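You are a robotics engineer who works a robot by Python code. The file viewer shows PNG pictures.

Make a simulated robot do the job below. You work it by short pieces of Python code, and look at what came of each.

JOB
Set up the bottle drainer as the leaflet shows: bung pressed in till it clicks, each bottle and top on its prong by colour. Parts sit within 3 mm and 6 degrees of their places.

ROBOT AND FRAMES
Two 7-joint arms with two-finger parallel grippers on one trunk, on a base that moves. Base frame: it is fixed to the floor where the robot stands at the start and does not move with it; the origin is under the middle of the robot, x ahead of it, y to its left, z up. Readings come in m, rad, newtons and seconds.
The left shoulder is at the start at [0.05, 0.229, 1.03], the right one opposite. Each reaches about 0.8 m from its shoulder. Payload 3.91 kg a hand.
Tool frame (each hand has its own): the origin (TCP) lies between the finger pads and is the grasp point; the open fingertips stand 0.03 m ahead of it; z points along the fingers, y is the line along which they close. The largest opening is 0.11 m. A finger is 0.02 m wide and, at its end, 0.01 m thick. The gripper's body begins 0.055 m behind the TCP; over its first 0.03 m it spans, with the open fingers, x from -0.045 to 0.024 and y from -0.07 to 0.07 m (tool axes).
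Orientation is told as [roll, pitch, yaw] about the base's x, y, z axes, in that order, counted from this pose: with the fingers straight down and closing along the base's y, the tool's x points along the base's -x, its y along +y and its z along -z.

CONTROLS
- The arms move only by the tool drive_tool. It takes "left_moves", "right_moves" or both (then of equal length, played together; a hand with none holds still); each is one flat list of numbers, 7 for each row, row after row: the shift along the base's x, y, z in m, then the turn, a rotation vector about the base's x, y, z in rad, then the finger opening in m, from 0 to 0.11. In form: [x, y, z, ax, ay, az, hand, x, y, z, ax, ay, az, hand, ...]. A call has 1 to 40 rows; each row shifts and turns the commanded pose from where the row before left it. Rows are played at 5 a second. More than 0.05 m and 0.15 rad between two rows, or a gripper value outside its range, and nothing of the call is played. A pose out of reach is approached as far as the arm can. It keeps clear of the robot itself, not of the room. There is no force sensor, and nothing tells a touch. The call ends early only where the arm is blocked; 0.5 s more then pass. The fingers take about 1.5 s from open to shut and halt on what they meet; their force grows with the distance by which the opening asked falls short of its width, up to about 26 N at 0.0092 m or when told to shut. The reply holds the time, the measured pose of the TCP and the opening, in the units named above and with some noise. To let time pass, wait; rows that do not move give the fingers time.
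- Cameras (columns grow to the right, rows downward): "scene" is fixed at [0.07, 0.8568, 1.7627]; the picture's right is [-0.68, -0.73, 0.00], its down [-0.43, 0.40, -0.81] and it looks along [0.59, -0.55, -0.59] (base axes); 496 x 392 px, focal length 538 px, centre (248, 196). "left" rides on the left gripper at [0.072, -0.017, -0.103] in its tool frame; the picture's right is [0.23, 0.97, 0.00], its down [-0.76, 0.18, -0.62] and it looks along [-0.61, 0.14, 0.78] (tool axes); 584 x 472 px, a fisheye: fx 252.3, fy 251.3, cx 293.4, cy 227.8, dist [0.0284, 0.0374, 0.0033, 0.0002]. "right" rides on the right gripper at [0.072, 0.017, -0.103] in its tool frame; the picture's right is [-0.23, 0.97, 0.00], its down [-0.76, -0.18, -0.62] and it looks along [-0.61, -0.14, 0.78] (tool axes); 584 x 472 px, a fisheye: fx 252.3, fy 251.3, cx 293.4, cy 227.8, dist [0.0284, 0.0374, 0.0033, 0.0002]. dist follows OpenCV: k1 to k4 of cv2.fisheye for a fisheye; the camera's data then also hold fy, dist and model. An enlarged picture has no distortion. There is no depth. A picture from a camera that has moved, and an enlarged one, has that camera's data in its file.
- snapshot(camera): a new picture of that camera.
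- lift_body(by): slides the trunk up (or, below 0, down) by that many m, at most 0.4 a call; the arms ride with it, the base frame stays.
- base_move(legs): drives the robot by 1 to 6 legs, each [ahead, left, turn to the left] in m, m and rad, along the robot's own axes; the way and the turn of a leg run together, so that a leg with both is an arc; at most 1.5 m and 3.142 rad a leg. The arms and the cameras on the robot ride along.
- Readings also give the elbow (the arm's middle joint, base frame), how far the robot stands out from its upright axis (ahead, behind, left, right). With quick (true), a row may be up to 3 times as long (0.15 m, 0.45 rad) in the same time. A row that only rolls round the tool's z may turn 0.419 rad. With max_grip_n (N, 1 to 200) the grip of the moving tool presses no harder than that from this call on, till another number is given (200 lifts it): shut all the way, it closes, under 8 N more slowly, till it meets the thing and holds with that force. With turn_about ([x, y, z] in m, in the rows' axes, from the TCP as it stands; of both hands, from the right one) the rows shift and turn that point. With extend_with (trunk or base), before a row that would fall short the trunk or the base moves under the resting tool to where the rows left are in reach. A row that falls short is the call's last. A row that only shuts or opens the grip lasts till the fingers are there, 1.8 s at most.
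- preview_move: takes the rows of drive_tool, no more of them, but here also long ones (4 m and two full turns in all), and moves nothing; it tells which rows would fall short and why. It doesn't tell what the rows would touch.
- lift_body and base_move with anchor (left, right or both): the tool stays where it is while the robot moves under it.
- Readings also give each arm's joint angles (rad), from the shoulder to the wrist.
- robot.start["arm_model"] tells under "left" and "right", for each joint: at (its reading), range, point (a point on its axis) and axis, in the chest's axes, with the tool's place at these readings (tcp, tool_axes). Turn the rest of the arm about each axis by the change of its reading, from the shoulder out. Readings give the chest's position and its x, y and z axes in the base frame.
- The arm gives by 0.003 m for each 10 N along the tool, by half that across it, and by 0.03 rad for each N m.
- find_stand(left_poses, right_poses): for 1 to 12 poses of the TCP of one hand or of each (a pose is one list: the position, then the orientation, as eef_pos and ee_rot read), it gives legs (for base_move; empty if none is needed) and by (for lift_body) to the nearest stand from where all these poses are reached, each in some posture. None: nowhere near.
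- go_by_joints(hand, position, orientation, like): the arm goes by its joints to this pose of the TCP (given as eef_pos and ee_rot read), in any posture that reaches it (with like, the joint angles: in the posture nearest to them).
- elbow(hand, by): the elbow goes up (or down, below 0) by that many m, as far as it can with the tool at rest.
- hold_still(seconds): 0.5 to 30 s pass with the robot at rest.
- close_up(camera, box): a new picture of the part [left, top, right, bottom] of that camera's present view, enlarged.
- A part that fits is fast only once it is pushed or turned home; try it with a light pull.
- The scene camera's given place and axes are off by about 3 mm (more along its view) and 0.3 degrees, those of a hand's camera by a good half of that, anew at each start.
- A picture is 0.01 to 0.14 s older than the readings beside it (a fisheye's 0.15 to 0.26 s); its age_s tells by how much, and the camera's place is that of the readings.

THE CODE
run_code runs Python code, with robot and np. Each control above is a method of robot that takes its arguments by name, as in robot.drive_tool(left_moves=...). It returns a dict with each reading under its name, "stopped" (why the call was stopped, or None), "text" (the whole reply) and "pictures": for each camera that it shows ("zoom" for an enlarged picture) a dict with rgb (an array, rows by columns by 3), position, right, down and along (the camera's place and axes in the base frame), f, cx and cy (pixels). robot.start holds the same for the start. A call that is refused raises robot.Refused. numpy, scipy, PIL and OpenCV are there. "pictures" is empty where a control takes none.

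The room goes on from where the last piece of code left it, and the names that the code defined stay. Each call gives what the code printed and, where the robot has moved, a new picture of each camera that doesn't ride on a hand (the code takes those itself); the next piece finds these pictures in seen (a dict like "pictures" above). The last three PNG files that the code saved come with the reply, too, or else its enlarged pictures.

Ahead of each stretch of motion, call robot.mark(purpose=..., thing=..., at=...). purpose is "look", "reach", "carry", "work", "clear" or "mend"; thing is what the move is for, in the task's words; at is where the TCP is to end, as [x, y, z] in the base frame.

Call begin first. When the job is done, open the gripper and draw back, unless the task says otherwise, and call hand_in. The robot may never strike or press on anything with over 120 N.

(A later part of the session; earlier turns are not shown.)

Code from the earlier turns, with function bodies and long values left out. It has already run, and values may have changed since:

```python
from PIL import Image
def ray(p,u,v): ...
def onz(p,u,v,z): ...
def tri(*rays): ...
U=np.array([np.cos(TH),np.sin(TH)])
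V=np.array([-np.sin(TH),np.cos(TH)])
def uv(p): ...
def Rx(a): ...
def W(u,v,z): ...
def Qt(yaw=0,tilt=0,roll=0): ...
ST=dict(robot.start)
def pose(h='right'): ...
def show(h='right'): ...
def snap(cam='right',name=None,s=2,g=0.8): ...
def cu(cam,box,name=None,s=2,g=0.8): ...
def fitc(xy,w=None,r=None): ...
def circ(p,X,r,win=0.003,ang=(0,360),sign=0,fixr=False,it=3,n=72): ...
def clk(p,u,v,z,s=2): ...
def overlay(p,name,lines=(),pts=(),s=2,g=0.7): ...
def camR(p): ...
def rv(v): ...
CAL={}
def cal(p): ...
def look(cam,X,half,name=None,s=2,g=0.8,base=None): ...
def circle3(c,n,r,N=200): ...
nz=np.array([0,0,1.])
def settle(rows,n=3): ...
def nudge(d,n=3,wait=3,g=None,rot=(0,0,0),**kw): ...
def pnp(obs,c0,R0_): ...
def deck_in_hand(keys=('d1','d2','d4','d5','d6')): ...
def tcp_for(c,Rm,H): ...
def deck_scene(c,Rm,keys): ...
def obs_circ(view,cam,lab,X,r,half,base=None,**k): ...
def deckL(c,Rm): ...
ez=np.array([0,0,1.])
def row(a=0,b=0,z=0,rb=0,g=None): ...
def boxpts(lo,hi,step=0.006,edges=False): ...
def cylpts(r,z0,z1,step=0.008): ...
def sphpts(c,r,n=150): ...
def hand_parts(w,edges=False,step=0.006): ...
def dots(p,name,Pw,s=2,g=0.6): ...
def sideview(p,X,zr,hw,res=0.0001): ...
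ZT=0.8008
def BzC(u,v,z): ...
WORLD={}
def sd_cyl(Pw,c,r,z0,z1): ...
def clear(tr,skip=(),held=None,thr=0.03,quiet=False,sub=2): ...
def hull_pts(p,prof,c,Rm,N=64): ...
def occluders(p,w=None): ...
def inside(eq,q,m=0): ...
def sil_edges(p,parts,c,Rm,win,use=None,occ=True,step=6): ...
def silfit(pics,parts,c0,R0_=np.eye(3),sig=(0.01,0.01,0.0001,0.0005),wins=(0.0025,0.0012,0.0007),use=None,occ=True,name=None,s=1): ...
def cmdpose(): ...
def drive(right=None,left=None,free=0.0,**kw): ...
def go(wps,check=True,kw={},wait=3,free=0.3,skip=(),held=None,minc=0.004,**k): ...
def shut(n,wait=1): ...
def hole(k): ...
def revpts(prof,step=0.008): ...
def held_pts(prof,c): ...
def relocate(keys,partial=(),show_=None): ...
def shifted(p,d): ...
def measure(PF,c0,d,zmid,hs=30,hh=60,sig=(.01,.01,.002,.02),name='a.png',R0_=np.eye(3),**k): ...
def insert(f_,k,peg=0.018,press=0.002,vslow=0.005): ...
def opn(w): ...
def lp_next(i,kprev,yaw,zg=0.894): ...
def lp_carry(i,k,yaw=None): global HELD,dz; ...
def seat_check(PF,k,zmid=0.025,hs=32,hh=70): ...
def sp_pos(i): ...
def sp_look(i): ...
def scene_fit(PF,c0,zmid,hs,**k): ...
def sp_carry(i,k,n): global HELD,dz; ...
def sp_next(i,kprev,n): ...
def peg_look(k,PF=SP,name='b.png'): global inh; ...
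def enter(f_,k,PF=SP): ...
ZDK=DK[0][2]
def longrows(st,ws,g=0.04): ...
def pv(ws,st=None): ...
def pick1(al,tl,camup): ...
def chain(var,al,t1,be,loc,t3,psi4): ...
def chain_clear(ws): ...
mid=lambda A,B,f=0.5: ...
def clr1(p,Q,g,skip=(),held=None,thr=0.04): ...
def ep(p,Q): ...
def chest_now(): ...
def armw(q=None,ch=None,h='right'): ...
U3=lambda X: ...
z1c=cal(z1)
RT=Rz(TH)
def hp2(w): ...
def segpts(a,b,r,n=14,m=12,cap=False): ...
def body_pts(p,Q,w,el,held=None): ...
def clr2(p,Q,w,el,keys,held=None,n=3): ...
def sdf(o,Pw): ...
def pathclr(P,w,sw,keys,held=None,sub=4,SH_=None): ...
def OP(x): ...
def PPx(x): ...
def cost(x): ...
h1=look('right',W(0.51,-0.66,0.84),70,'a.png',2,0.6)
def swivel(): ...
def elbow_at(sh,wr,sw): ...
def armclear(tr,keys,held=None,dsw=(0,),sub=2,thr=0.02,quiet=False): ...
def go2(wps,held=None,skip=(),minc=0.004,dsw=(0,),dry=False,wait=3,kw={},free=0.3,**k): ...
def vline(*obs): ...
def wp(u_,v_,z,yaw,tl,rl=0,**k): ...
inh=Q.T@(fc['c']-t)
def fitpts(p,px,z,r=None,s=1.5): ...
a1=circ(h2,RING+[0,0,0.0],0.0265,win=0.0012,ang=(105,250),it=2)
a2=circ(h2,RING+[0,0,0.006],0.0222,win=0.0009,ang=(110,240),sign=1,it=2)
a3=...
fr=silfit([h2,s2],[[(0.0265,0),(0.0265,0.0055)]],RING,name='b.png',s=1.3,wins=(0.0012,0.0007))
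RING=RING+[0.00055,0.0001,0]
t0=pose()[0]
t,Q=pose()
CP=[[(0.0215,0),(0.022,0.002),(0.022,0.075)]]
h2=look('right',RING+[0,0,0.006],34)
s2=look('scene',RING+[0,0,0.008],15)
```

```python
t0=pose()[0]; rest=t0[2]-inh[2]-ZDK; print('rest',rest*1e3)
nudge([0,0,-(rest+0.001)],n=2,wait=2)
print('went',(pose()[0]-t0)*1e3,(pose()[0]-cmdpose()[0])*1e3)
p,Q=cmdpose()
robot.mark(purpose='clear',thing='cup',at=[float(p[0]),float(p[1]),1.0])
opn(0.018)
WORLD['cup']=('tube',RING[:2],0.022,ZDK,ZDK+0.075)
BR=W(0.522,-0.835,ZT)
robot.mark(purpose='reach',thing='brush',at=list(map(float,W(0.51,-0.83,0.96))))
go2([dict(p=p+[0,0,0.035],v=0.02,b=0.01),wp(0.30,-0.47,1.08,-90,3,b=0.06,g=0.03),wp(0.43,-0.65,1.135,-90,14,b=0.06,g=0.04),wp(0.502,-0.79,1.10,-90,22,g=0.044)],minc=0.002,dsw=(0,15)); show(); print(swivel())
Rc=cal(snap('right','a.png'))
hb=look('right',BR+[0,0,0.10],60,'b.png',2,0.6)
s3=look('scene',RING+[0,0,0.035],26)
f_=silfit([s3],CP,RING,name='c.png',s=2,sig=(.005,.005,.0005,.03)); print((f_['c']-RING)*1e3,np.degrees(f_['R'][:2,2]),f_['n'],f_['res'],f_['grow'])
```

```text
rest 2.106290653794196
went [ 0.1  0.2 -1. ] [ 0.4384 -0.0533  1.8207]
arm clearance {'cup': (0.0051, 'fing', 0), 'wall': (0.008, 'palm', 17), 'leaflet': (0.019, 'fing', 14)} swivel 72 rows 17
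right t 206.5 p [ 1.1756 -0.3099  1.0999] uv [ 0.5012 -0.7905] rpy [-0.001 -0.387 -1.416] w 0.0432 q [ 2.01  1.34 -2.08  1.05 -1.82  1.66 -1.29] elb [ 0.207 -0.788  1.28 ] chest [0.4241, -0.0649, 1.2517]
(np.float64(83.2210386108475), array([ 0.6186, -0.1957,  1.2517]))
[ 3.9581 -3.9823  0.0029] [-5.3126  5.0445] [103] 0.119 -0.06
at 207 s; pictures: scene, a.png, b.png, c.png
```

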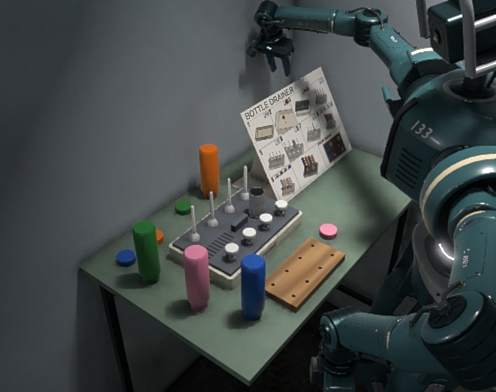

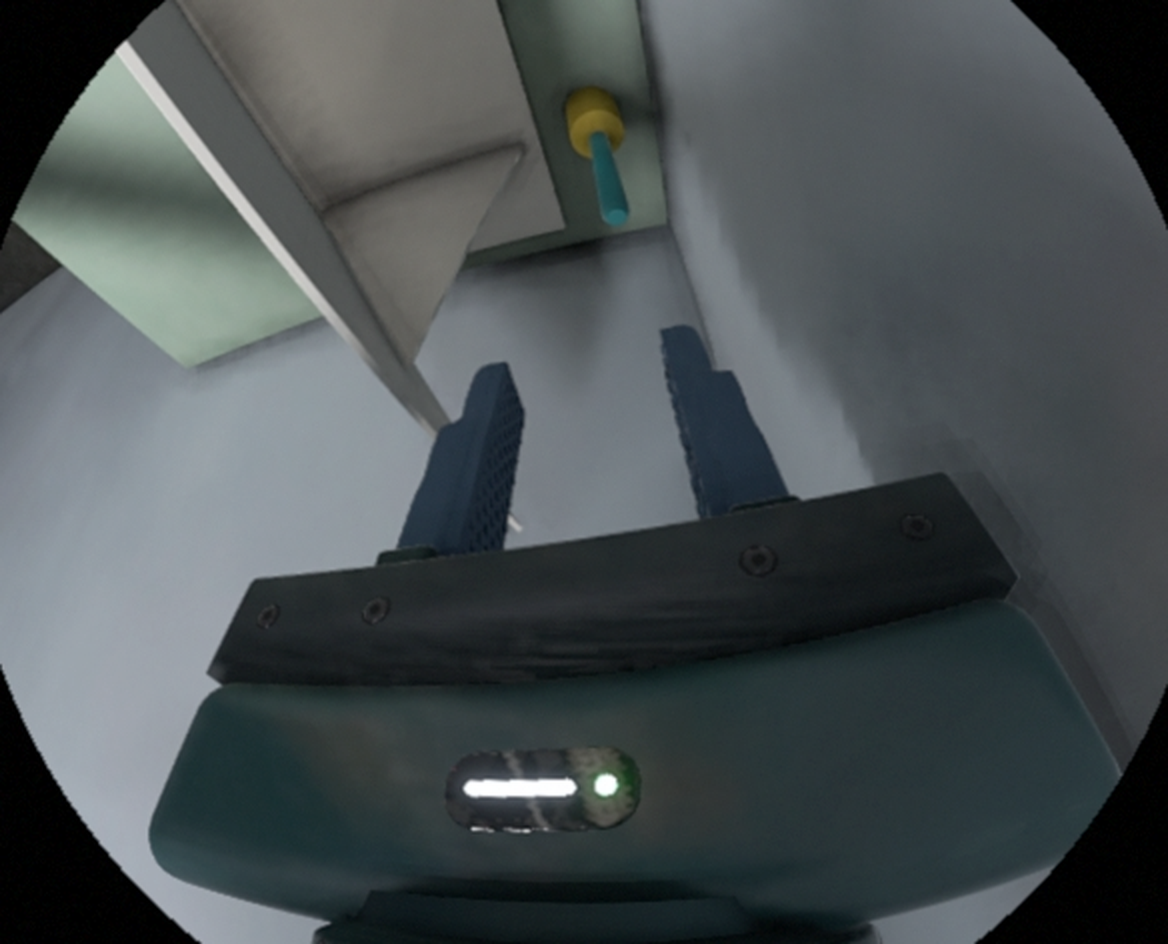

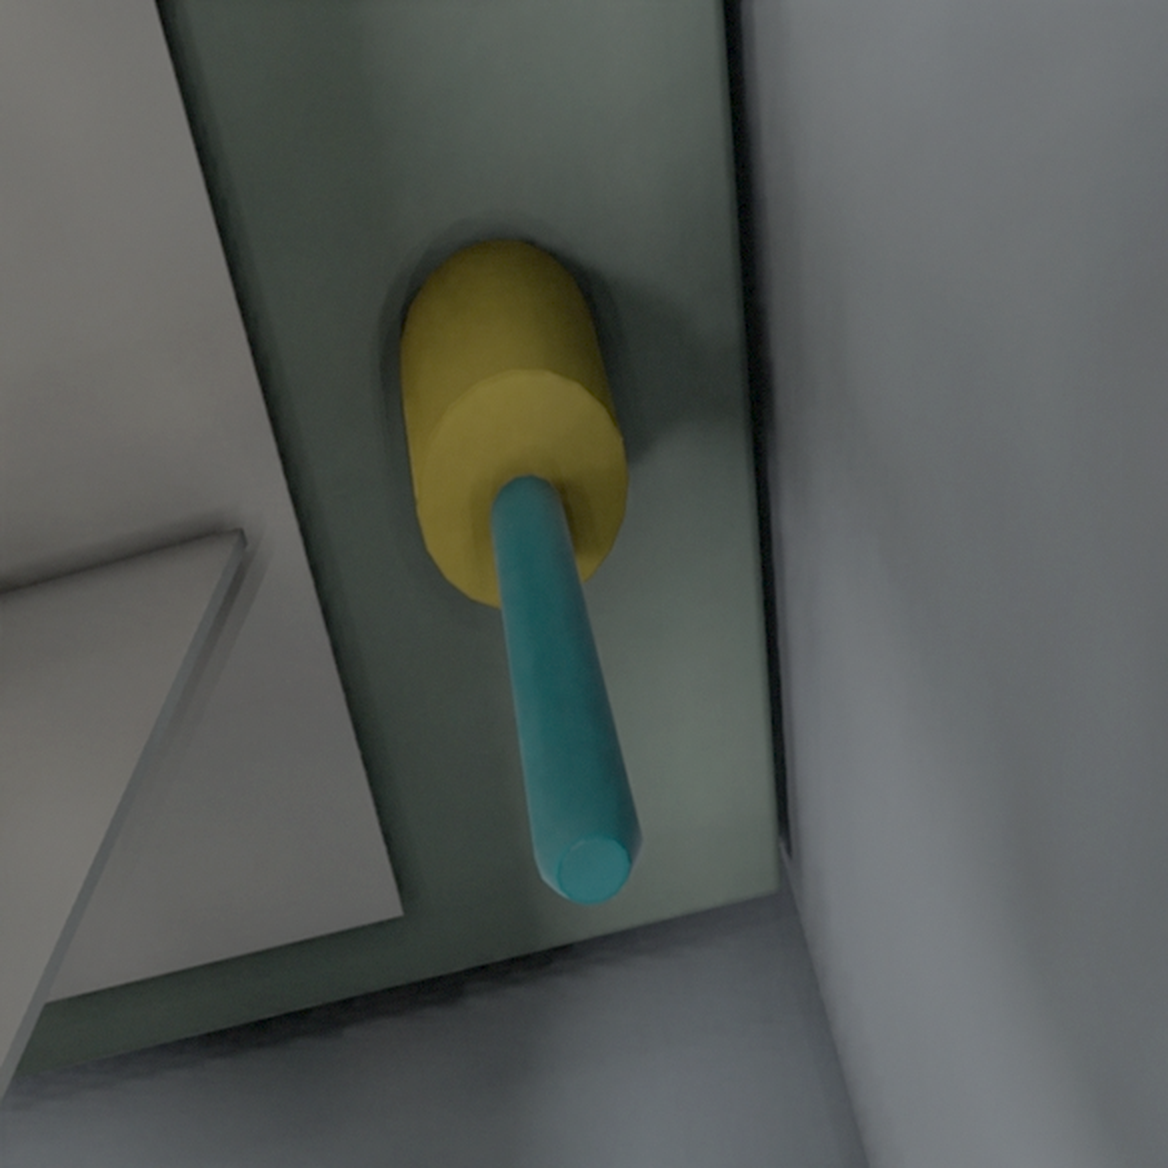

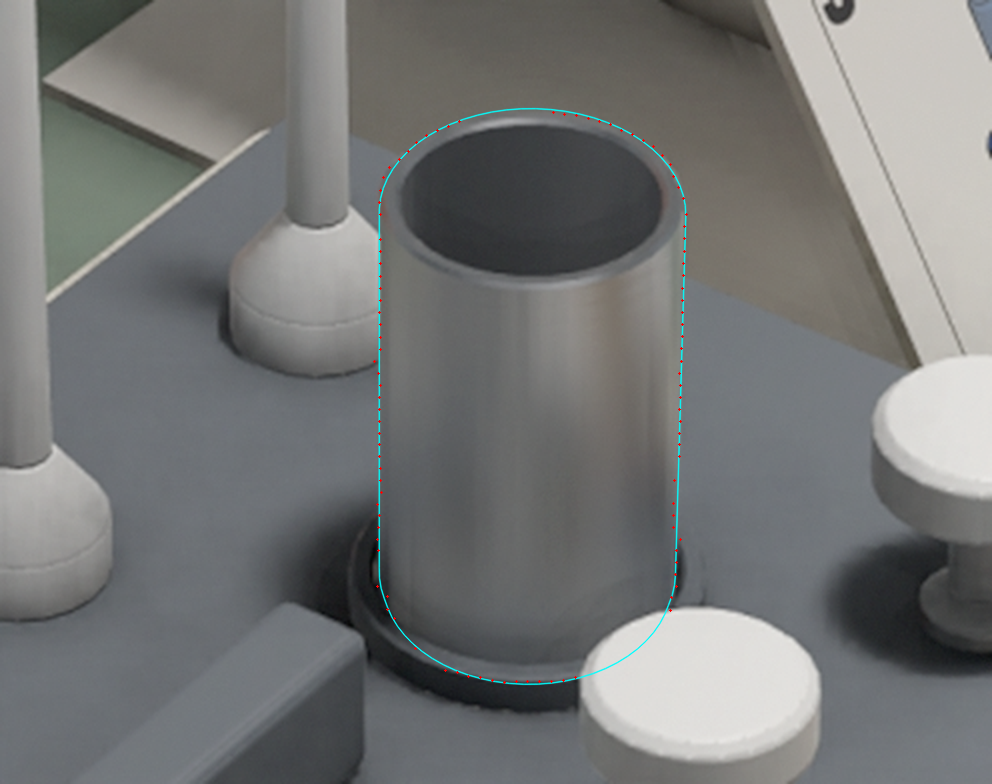

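```python
for z in (0.074,0.075):
    cr=circ(s3,RING+[0,0,z],0.0192,win=0.002,ang=(0,360),sign=1,it=3); print('cup rim',z,(cr['X']-RING)*1e3,cr['r'],cr['res'])
# brush: foot on the table, then heights along the axis
cf=circ(hb,clk(hb,505,350,ZT+0.002),0.016,win=0.004,ang=(110,250),it=3); print('foot',U3(cf['X']),cf['r'],cf['res'])
def onaxis(p,px,xy):
    o,d=ray(p,*px); k=((xy-o[:2])@d[:2])/(d[:2]@d[:2]); X=o+k*d; return X[2],np.linalg.norm(X[:2]-xy)
print('head top',onaxis(hb,(521/2,488/2),cf['X'][:2]),'tip',onaxis(hb,(594/2,870/2),cf['X'][:2]))
best=[]
for hh in (0.04,0.045,0.05):
  for L in (0.145,0.15,0.155,0.16,0.165,0.17):
    BPf=[[(0.014,0),(0.016,0.003),(0.016,hh)],[(0.005,hh),(0.0055,L-0.004),(0.004,L)]]
    f_=silfit([hb],BPf,np.r_[cf['X'][:2],ZT],s=1); best.append((f_['res'],hh,L,U3(f_['c']),f_['n'],f_['grow']))
for b_ in sorted(best,key=lambda x:x[0])[:8]: print(b_)
_,hh,L,*_r=sorted(best,key=lambda x:x[0])[0]
BPf=[[(0.014,0),(0.016,0.003),(0.016,hh)],[(0.005,hh),(0.0055,L-0.004),(0.004,L)]]
f_=silfit([hb],BPf,np.r_[cf['X'][:2],ZT],s=2,name='a.png')
print('from before',U3(clk(h1,462,845,ZT)))
print('wall corner',vline((hb,(790/2,865/2)),(hb,(862/2,1140/2)),(z1c,(580/2.5,30/2.5)),(z1c,(578/2.5,130/2.5))),U3(clk(hb,778,890,ZT)),U3(clk(hb,724,5,ZT)))
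print('leaflet top',U3(clk(Rc,125,48,1.0645)),U3(clk(Rc,300,280,1.0645)),U3(clk(Rc,520,528,1.0645)))
```

```text
cup rim 0.074 [-0.3693  0.2661 74.    ] 0.01881676987630904 0.00010320850531513395
cup rim 0.075 [-1.3731  1.2439 75.    ] 0.018782707168265675 0.00010602248289917106
foot [ 0.5201 -0.8354  0.8028] 0.018168555836641294 0.00010045915829842537
head top (np.float64(0.8452494346740561), np.float64(0.0006422225722512901)) tip (np.float64(0.9480739134153598), np.float64(0.00046108142716244627))
(0.102, 0.05, 0.15, array([ 0.5195, -0.8336,  0.8008]), [33], np.float64(0.36))
(0.141, 0.04, 0.17, array([ 0.5187, -0.8339,  0.8008]), [58], np.float64(0.18))
(0.146, 0.04, 0.16, array([ 0.5189, -0.8336,  0.8008]), [60], np.float64(0.34))
(0.154, 0.05, 0.145, array([ 0.5195, -0.834 ,  0.8008]), [29], np.float64(0.4))
(0.166, 0.04, 0.155, array([ 0.5188, -0.8341,  0.8008]), [50], np.float64(0.17))
(0.17, 0.045, 0.15, array([ 0.5191, -0.8355,  0.8008]), [59], np.float64(0.31))
(0.177, 0.045, 0.145, array([ 0.5192, -0.8365,  0.8008]), [49], np.float64(0.13))
(0.179, 0.04, 0.165, array([ 0.5189, -0.8336,  0.8008]), [59], np.float64(0.28))
from before [ 0.5199 -0.8179  0.8008]
wall corner (array([ 0.5685, -0.9633]), array([-0.4898,  0.484 , -0.7949,  0.801 ])) [ 0.5629 -0.9525  0.8008] [ 0.5634 -0.7982  0.8008]
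leaflet top [ 0.4376 -0.6814  1.0645] [ 0.4362 -0.7473  1.0645] [ 0.4369 -0.9299  1.0645]
at 207 s; pictures: a.png
```

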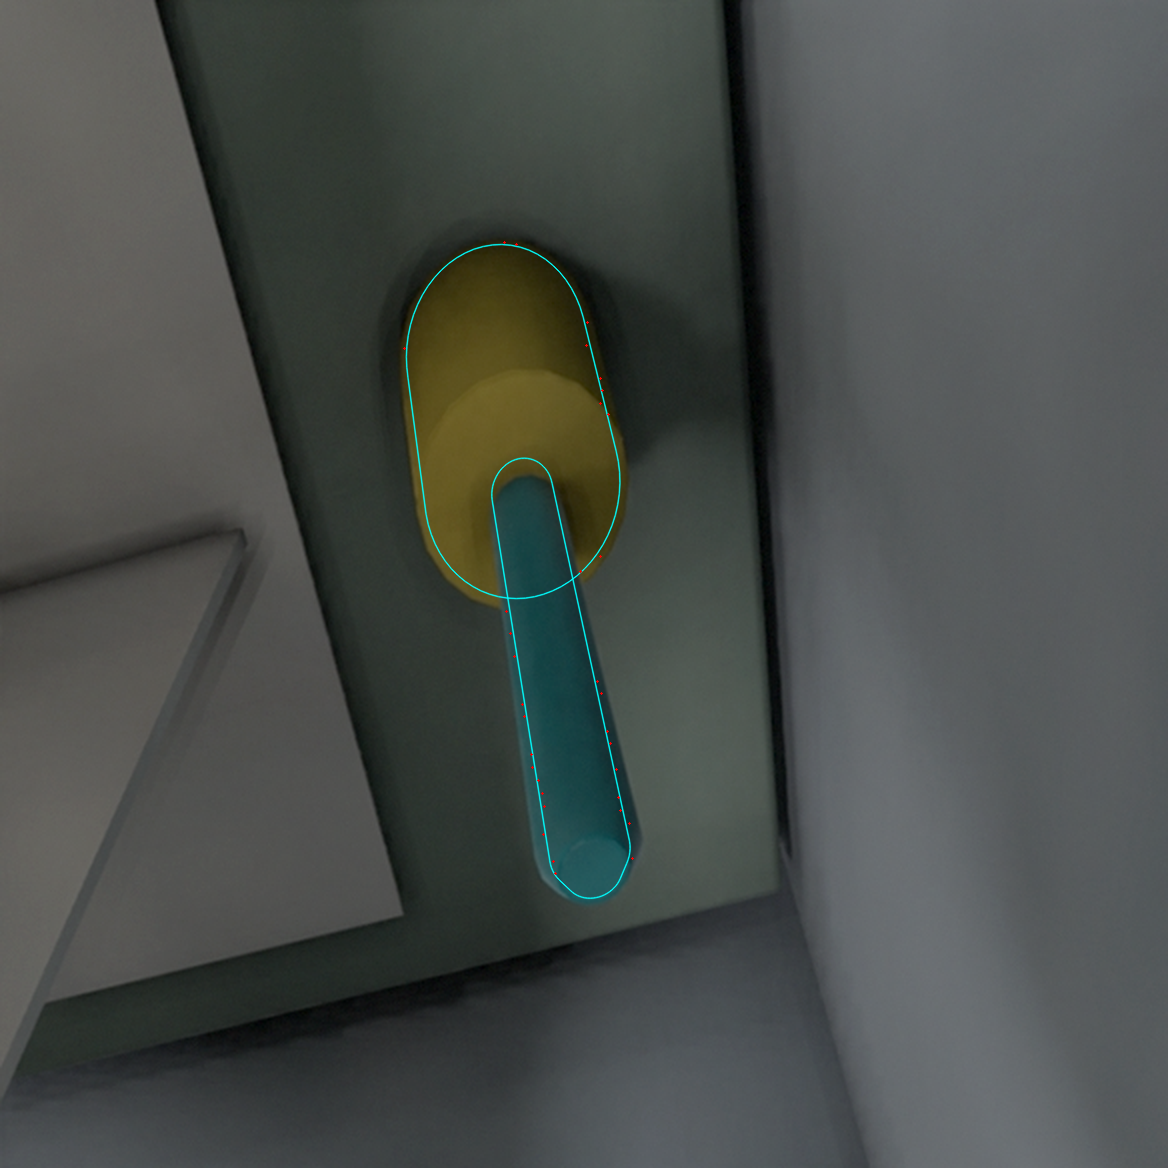

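```python
WORLD['wall']=('box',W(0.667,-0.4,1.0),RT,np.array([0.1,1.2,1.2]))
o=WORLD['leaflet']; WORLD['leaflet']=('box',o[1]+0.001*np.r_[U,0],o[2],o[3])
WORLD['rwall']=('box',W(0.3,-1.062,1.0),RT,np.array([1.2,0.1,1.2]))
BR=W(0.5198,-0.8345,ZT)
WORLD['brush']=('cyl',BR[:2],0.007,ZT,0.951)
WORLD['rib']=('box',W(0.41,-0.725,0.84),RT,np.array([0.057,0.13,0.04]))
Qb=Qt(-90,14,4); gp=BR+[0,0,0.137]-0.0093*np.r_[U,0]; Gb=gp-0.018*Qb[:,2]; print(U3(Gb))
wB_=[dict(p=Gb+[0,0,0.075]+0.008*np.r_[V,0],Q=Qt(-90,16,4),g=0.048,v=0.025),dict(p=Gb+[0,0,0.036],Q=Qb,v=0.018)]
go2(wB_+[dict(p=Gb)],dry=True,dsw=(0,15))
go2(wB_,dsw=(0,15),minc=0.005); show(); print(swivel())
hb2=look('right',BR+[0,0,0.11],75,'a.png',2,0.6)
print(uv(hb2['position']),hb2['position'][2])
```

```text
[ 0.5092 -0.8302  0.9552]
arm clearance {'wall': (0.0067, 'palm', 5), 'brush': (0.0071, 'fing', 8), 'leaflet': (0.0075, 'palm', 7)} swivel 83 rows 8
arm clearance {'wall': (0.0067, 'palm', 5), 'leaflet': (0.0087, 'palm', 7), 'brush': (0.0145, 'fing', 7)} swivel 83 rows 7
right t 208.6 p [ 1.1897 -0.3488  0.9921] uv [ 0.5092 -0.8311] rpy [ 0.072 -0.247 -1.42 ] w 0.0472 q [ 1.72  1.38 -2.09  0.92 -1.58  1.26 -1.4 ] elb [ 0.206 -0.793  1.251] chest [0.4243, -0.0649, 1.2517]
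(np.float64(69.66739863791841), array([ 0.6188, -0.1957,  1.2517]))
[ 0.5177 -0.7366] 1.072932506978945
at 209 s; pictures: scene, a.png
```

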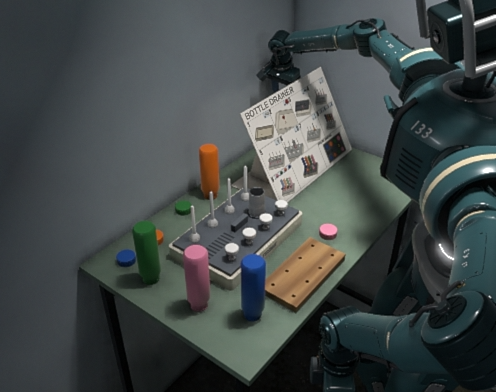

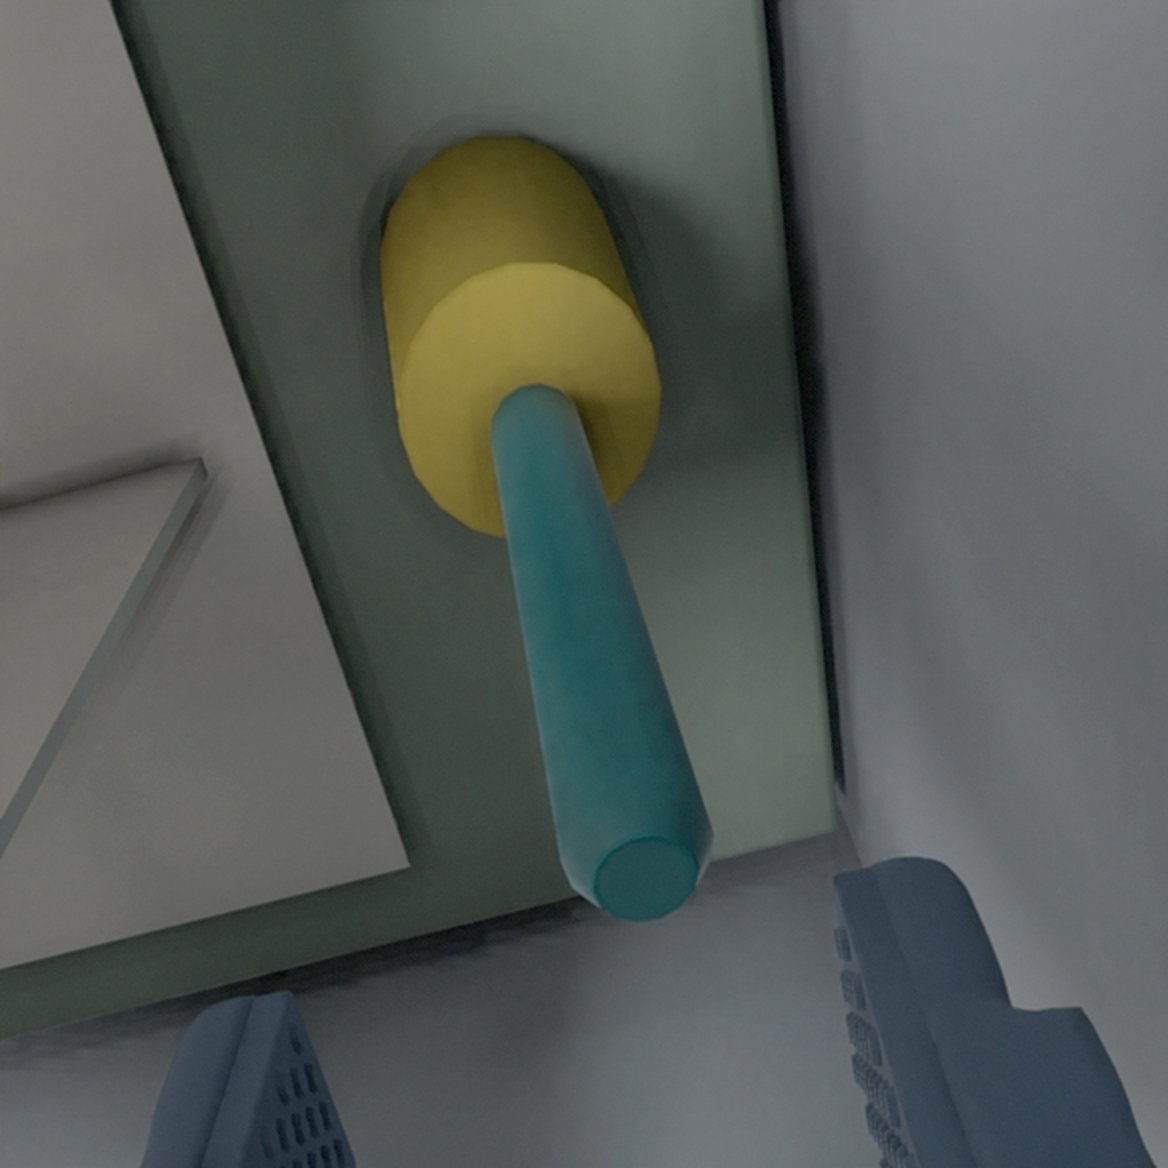

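```python
X,e=tri(ray(hb,594/2,870/2),ray(hb2,646/2,878/2)); print('tip',U3(X),e)
cf=circ(hb2,BR+[0,0,0.001],0.0172,win=0.003,ang=(110,250),it=3); print('foot',U3(cf['X']),cf['r'],cf['res'])
print('tip',onaxis(hb2,(646/2,878/2),cf['X'][:2]))
for z in (0.04,0.045,0.05):
    ct=circ(hb2,clk(hb2,530,398,ZT+z),0.0172,win=0.002,ang=[(30,150),(150,210),(210,330)],it=3); print(z,U3(ct['X']),ct['r'],ct['res'])
```

```text
tip [ 0.5199 -0.8342  0.9497] [0.0002816006533949602, 0.0002816006533951493]
foot [ 0.52   -0.8344  0.8018] 0.017396155534937095 7.931053638202644e-05
tip (np.float64(0.949428252109443), np.float64(0.00024185668459930824))
0.04 [ 0.5201 -0.8381  0.8408] 0.018108678241333807 8.377285873337366e-05
0.045 [ 0.52   -0.8359  0.8458] 0.017714904086723497 7.791586389665865e-05
0.05 [ 0.5199 -0.8337  0.8508] 0.01732571986529356 7.524751174162701e-05
at 209 s; pictures: none, as the robot has not moved
```

```python
go2([dict(p=Gb+[0,0,-0.0005],v=0.014)],minc=0.004,wait=2); show(); print((pose()[0]-cmdpose()[0])*1e3)
shut(7,wait=2); show()
t,Q=pose()
hb3=look('right',BR+[0,0,0.09],85,'a.png',2,0.6)
BPf=[[(0.016,0),(0.0173,0.0015),(0.0173,0.05)],[(0.0058,0.053),(0.0069,0.144),(0.0045,0.149)]]
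ax0=Rx(0)@(gp-BR)/np.linalg.norm(gp-BR)
R0b=rv(np.cross(ez,ax0))
fb=silfit([hb3],BPf,BR+[0,0,0.001],R0b,sig=(.005,.005,.001,.05),s=2,name='b.png',wins=(0.004,0.0025,0.0012,0.0007)); print(U3(fb['c']),RT.T@fb['R'][:,2],fb['n'],fb['res'],fb['grow'],'in hand',Q.T@(fb['c']-t),Q.T@fb['R'][:,2])
```

```text
arm clearance {'wall': (0.0067, 'palm', 1), 'brush': (0.0071, 'fing', 3), 'leaflet': (0.0075, 'palm', 1)} swivel 70 rows 3
right t 209.7 p [ 1.1893 -0.3471  0.954 ] uv [ 0.509  -0.8293] rpy [ 0.072 -0.247 -1.42 ] w 0.0472 q [ 1.59  1.33 -2.1   0.86 -1.49  1.15 -1.4 ] elb [ 0.212 -0.783  1.243] chest [0.4241, -0.0649, 1.2517]
[-0.2463  0.5436 -0.5059]
right t 212.9 p [ 1.1895 -0.3477  0.9543] uv [ 0.5091 -0.83  ] rpy [ 0.068 -0.244 -1.42 ] w 0.0141 q [ 1.58  1.33 -2.1   0.85 -1.48  1.15 -1.41] elb [ 0.214 -0.783  1.243] chest [0.4242, -0.0649, 1.2517]
[ 0.5194 -0.8345  0.8018] [-0.0654  0.0169  0.9977] [120] 0.08 0.08 in hand [0.0324 0.0002 0.1495] [-0.2248  0.0007 -0.9744]
at 213 s; pictures: scene, a.png, b.png
```

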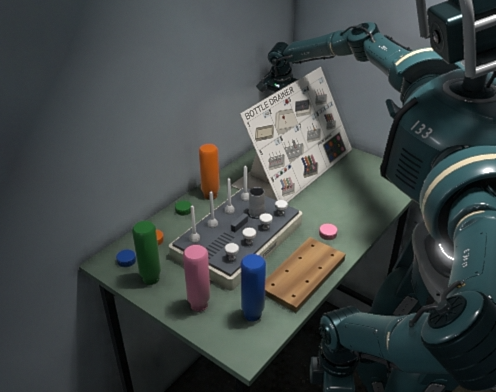

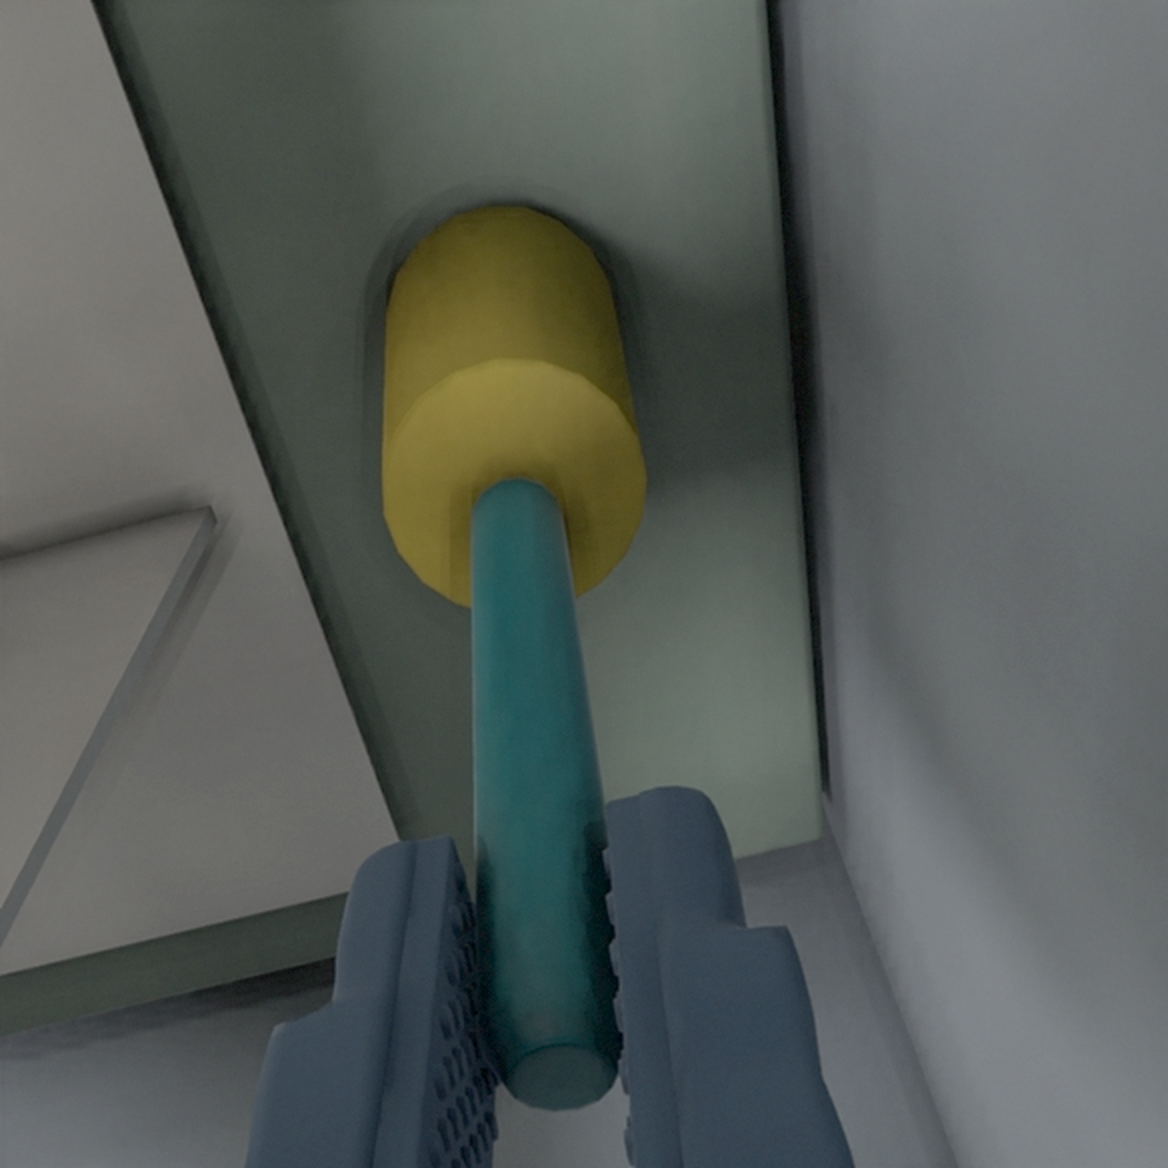

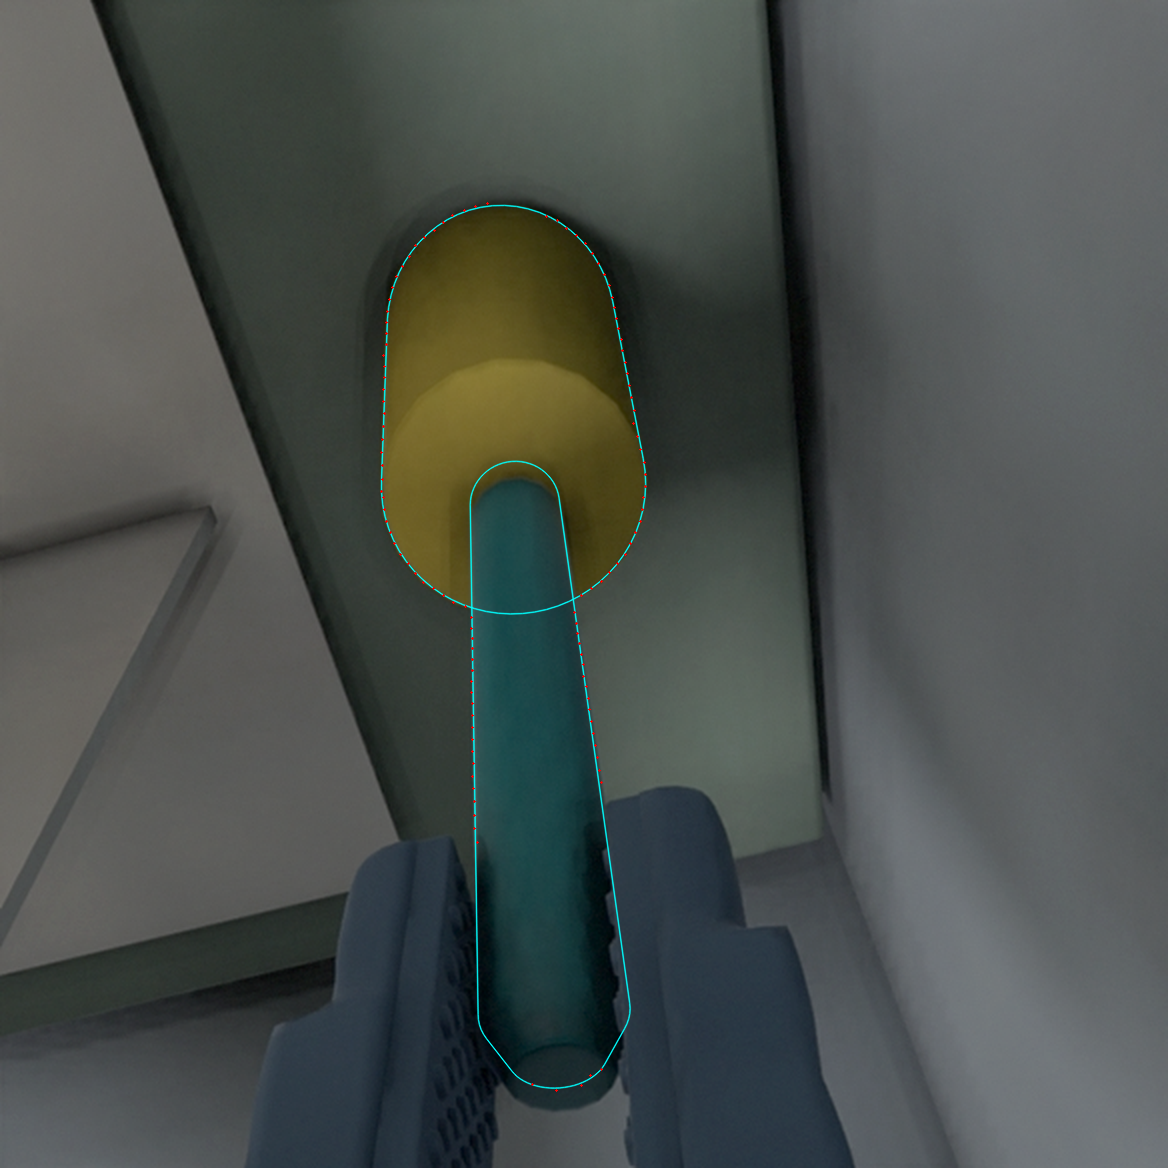

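```python
inh=Q.T@(fb['c']-t); axh=Q.T@fb['R'][:,2]
HELD=(fb['c']+revpts([(0.0173,0),(0.0173,0.05),(0.007,0.052),(0.007,0.149)])@fb['R'].T-t)@Q
WORLD.pop('brush'); ZC=ZDK+0.074
tlb=np.degrees(np.arcsin(-axh[0])); Qc=Qt(-90,tlb); Gc=np.r_[RING[:2],ZC+0.007]-Qc@inh
p,Q=cmdpose()
wO=[dict(p=p+[0,0,0.075],v=0.02,b=0.012),wp(0.503,-0.75,1.085,-90,tlb,3,b=0.04),wp(0.492,-0.55,1.15,-90,tlb,1,b=0.05),wp(0.45,-0.445,1.165,-90,tlb,0,b=0.04),dict(p=np.r_[Gc[:2],1.14],Q=Qc,b=0.035),dict(p=Gc,v=0.015)]
robot.mark(purpose='carry',thing='brush',at=list(map(float,Gc-[0,0,0.078])))
go2(wO,held=HELD,skip=('table','stand'),minc=0.005,dsw=(0,15),wait=4); show()
t,Q=pose(); c0=t+Q@inh
hr=look('right',np.r_[RING[:2],ZC+0.03],50); sr=look('scene',np.r_[RING[:2],ZC+0.04],34)
f_=silfit([hr,sr],BPf,c0,sig=(.005,.005,.002,.05),name='a.png',s=1.3,wins=(0.004,0.0025,0.0012,0.0007)); print((f_['c']-np.r_[RING[:2],ZC])*1e3,np.degrees(f_['R'][:2,2]),f_['n'],f_['res'],f_['grow'],'in hand',Q.T@(f_['c']-t))
h2=look('right',np.r_[RING[:2],ZC],26); s2=look('scene',np.r_[RING[:2],ZC+0.003],14)
Ls=[circle3(np.r_[RING[:2],ZC],nz,0.0188),circle3(np.r_[RING[:2],ZC],nz,0.022),circle3(f_['c'],f_['R'][:,2],0.0173)]
Image.fromarray(np.hstack([overlay(h2,None,Ls,s=1.5,g=0.5),np.pad(overlay(s2,None,Ls,s=2,g=0.5),((0,876-784),(0,0),(0,0)))])).save('b.png')
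```

```text
arm clearance {'cup': (0.0066, 'held', 24), 'wall': (0.0068, 'palm', 0), 'leaflet': (0.0074, 'palm', 1)} swivel 62 rows 24
right t 218.6 p [0.9097 0.0427 1.0829] uv [ 0.2923 -0.4013] rpy [-0.005 -0.226 -1.416] w 0.0141 q [ 1.88  0.86 -1.92  1.85 -1.41  1.63 -0.02] elb [ 0.267 -0.656  1.315] chest [0.4256, -0.0647, 1.2546]
[-1.172   0.3948  6.9024] [ 0.3458 -0.8967] [166, 106] 0.129 -0.0 in hand [0.0329 0.0003 0.1498]
at 219 s; pictures: scene, a.png, b.png
```

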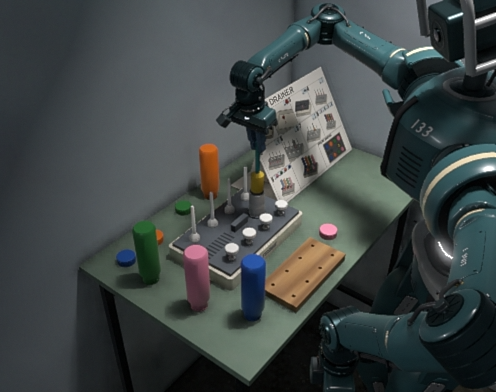

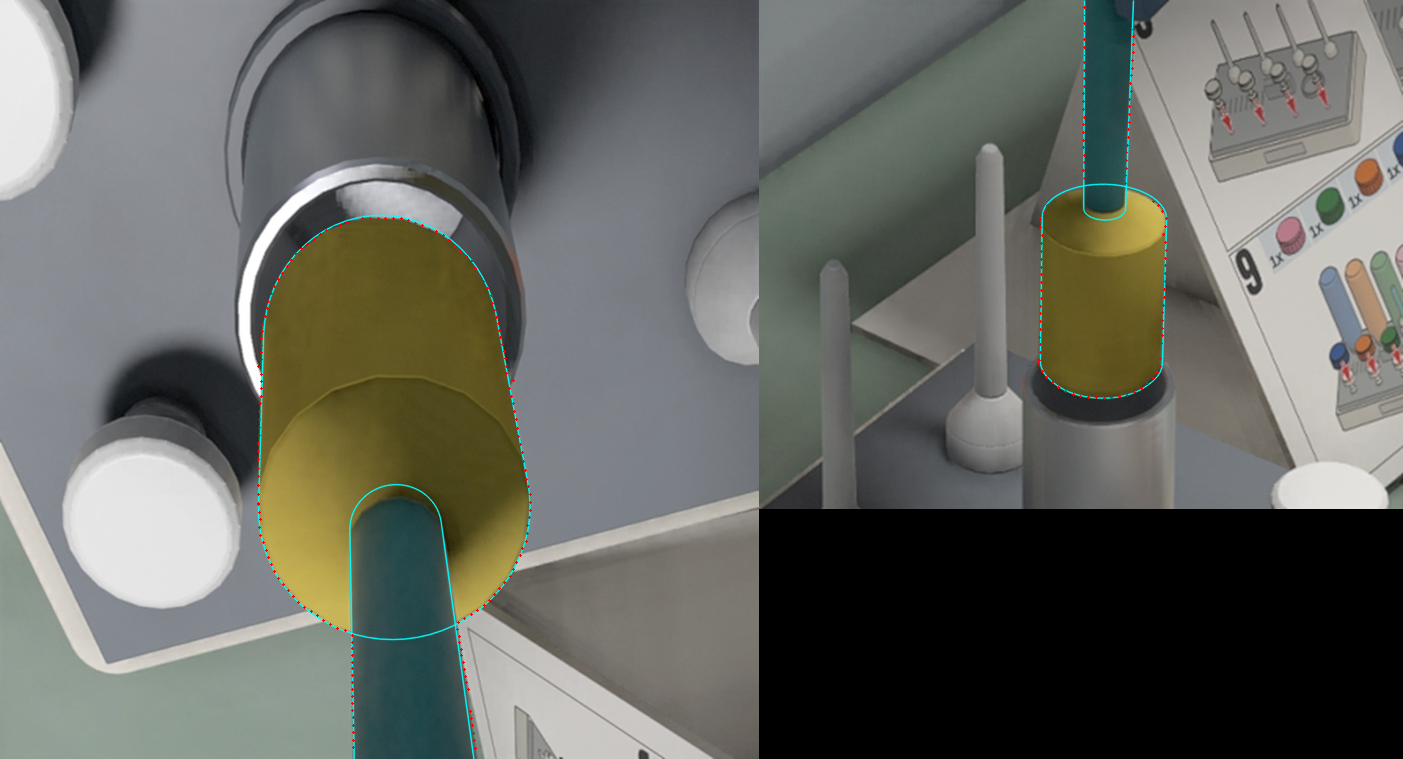

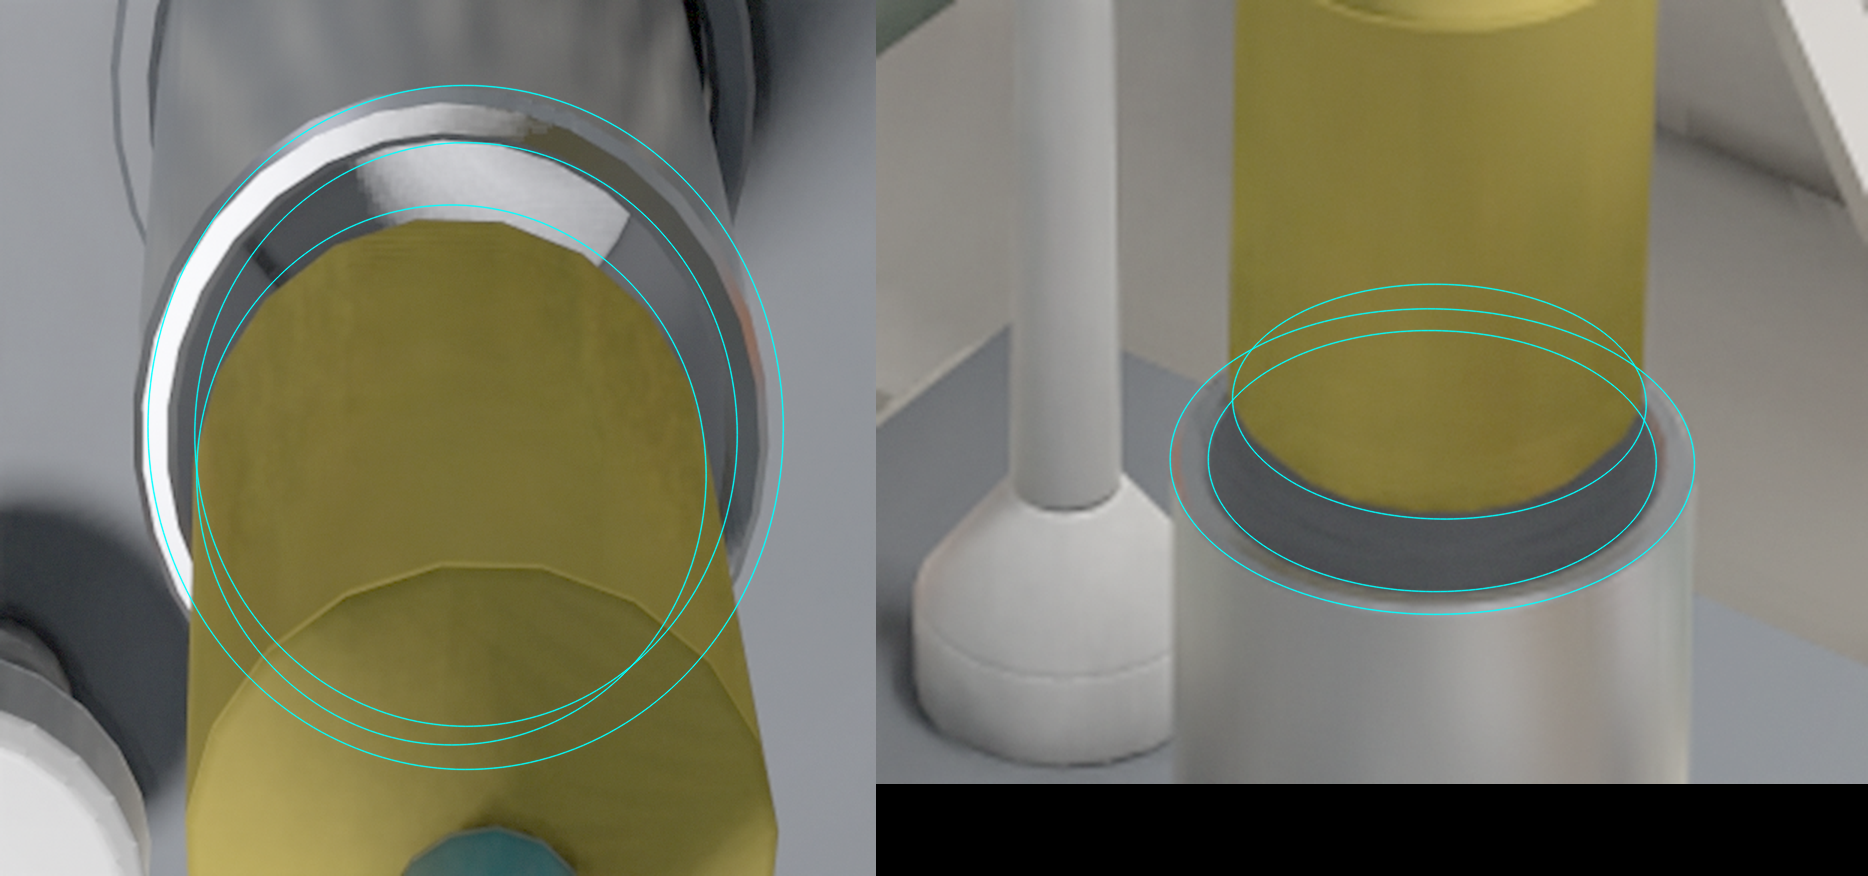

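```python
robot.mark(purpose='work',thing='brush',at=list(map(float,pose()[0]-[0,0,0.078])))
t0=pose()[0]
drive(right=settle(np.array([[0.0001,0.0003,-0.004,0,0,0,0],[0,0,-0.004,0,0,0,0],[0,0,-0.005,0,0,0,0]]),2))
t,Q=pose(); print('went',(t-t0)*1e3)
hr=look('right',np.r_[RING[:2],ZC+0.03],50); sr=look('scene',np.r_[RING[:2],ZC+0.03],34)
f2=silfit([hr,sr],BPf,t+Q@inh,sig=(.005,.005,.002,.05),name='a.png',s=1.3,wins=(0.004,0.0025,0.0012,0.0007)); print((f2['c']-np.r_[RING[:2],ZC])*1e3,np.degrees(f2['R'][:2,2]),f2['n'],f2['res'],'in hand',Q.T@(f2['c']-t))
```

```text
went [  0.1   0.3 -13.4]
[-1.1519  1.5006 -4.3989] [ 0.3785 -0.9504] [171, 92] 0.128 in hand [0.0332 0.0003 0.1475]
at 220 s; pictures: scene, a.png
```

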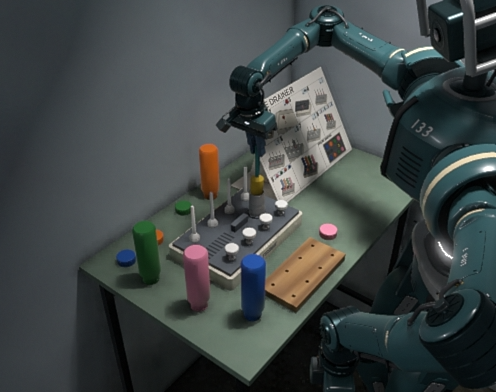

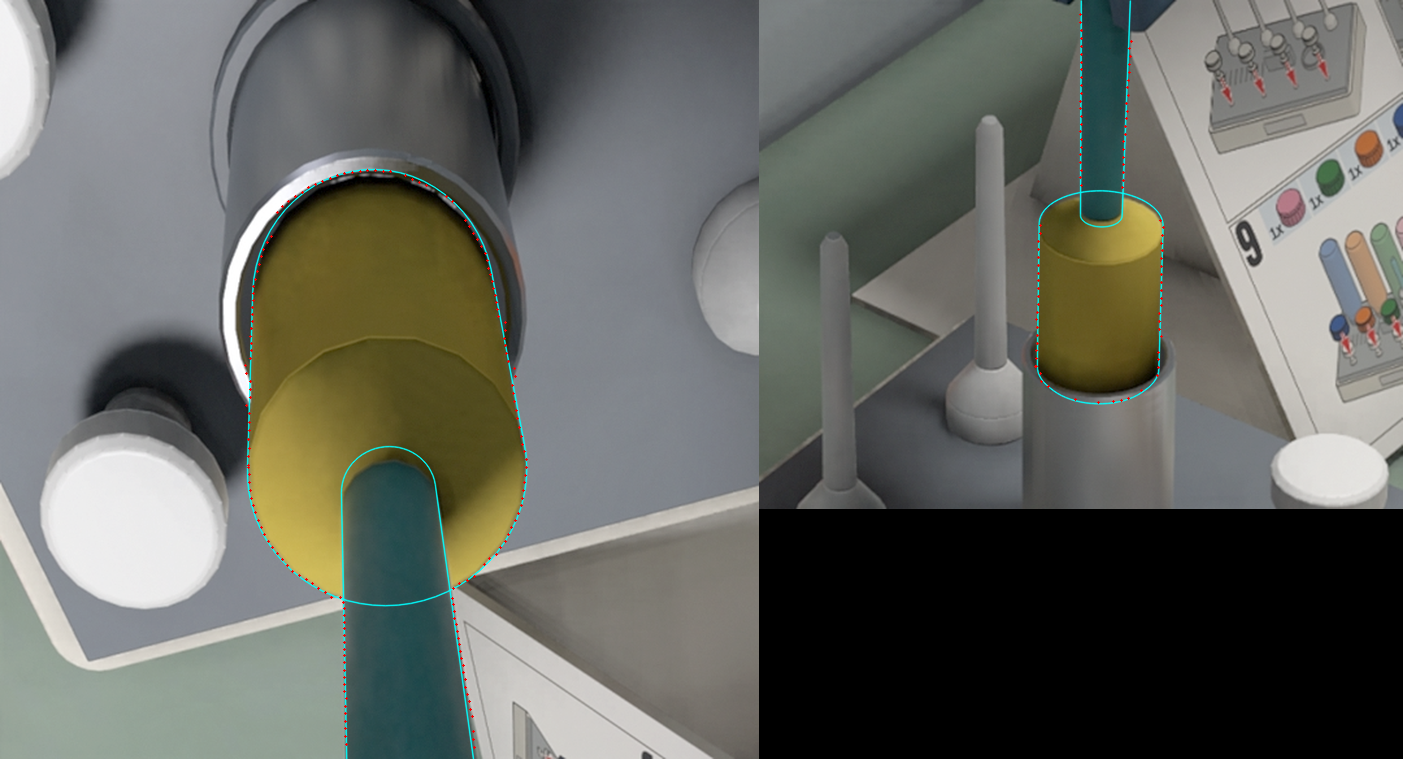

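```python
t0=pose()[0]
go2([dict(p=cmdpose()[0]+[0,0,-0.055],v=0.02,b=0),dict(p=cmdpose()[0]+[0,0,-0.0645],v=0.008)],wait=2)
print('went',(pose()[0]-t0)*1e3,(pose()[0]-cmdpose()[0])*1e3)
p,Q=cmdpose()
robot.mark(purpose='clear',thing='brush',at=[float(p[0]),float(p[1]),1.05])
opn(0.032)
t,Q=pose()
hr=look('right',np.r_[RING[:2],ZC+0.03],60); sr=look('scene',np.r_[RING[:2],ZC+0.02],34)
f2=silfit([hr,sr],BPf[1:],np.r_[RING[:2],ZDK+0.003],sig=(.005,.005,.003,.05),name='a.png',s=1.3,wins=(0.0025,0.0012,0.0007)); print((f2['c']-RING)*1e3,np.degrees(f2['R'][:2,2]),f2['n'],f2['res'])
WORLD['brush']=('cyl',RING[:2],0.0075,ZDK,ZDK+0.153)
BO=W(0.490,-0.4335,ZT)
robot.mark(purpose='reach',thing='orange bottle',at=[float(BO[0]),float(BO[1]),0.963])
go2([dict(p=p-0.045*Q[:,2],v=0.022,b=0.012),wp(0.39,-0.41,1.075,-90,4,g=0.06,b=0.05),dict(p=np.r_[BO[:2],1.05],Q=Qt(-90,0),g=0.072,b=0.02),dict(p=np.r_[BO[:2],1.012],v=0.02)],minc=0.004); show()
ho=look('right',BO+[0,0,0.12],105,'b.png',2,0.7); so=look('scene',BO+[0,0,0.09],50,'c.png',2.5,0.7)
```

```text
arm clearance {} swivel 77 rows 5
went [  1.1   1.1 -62.3] [0.5386 0.7625 1.4128]
[-1.7376  0.9818  5.1796] [0.2812 0.6297] [135, 58] 0.135
arm clearance {'brush': (0.0084, 'fing', 0), 'bot_orange': (0.0133, 'fing', 11)} swivel 74 rows 11
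right t 224.8 p [1.1104 0.0403 1.0111] uv [ 0.4903 -0.4344] rpy [ 0.002  0.007 -1.416] w 0.0718 q [ 1.64  0.82 -1.9   1.07 -1.39  1.35 -0.74] elb [ 0.277 -0.638  1.26 ] chest [0.4254, -0.0637, 1.2548]
at 225 s; pictures: scene, a.png, b.png, c.png
```

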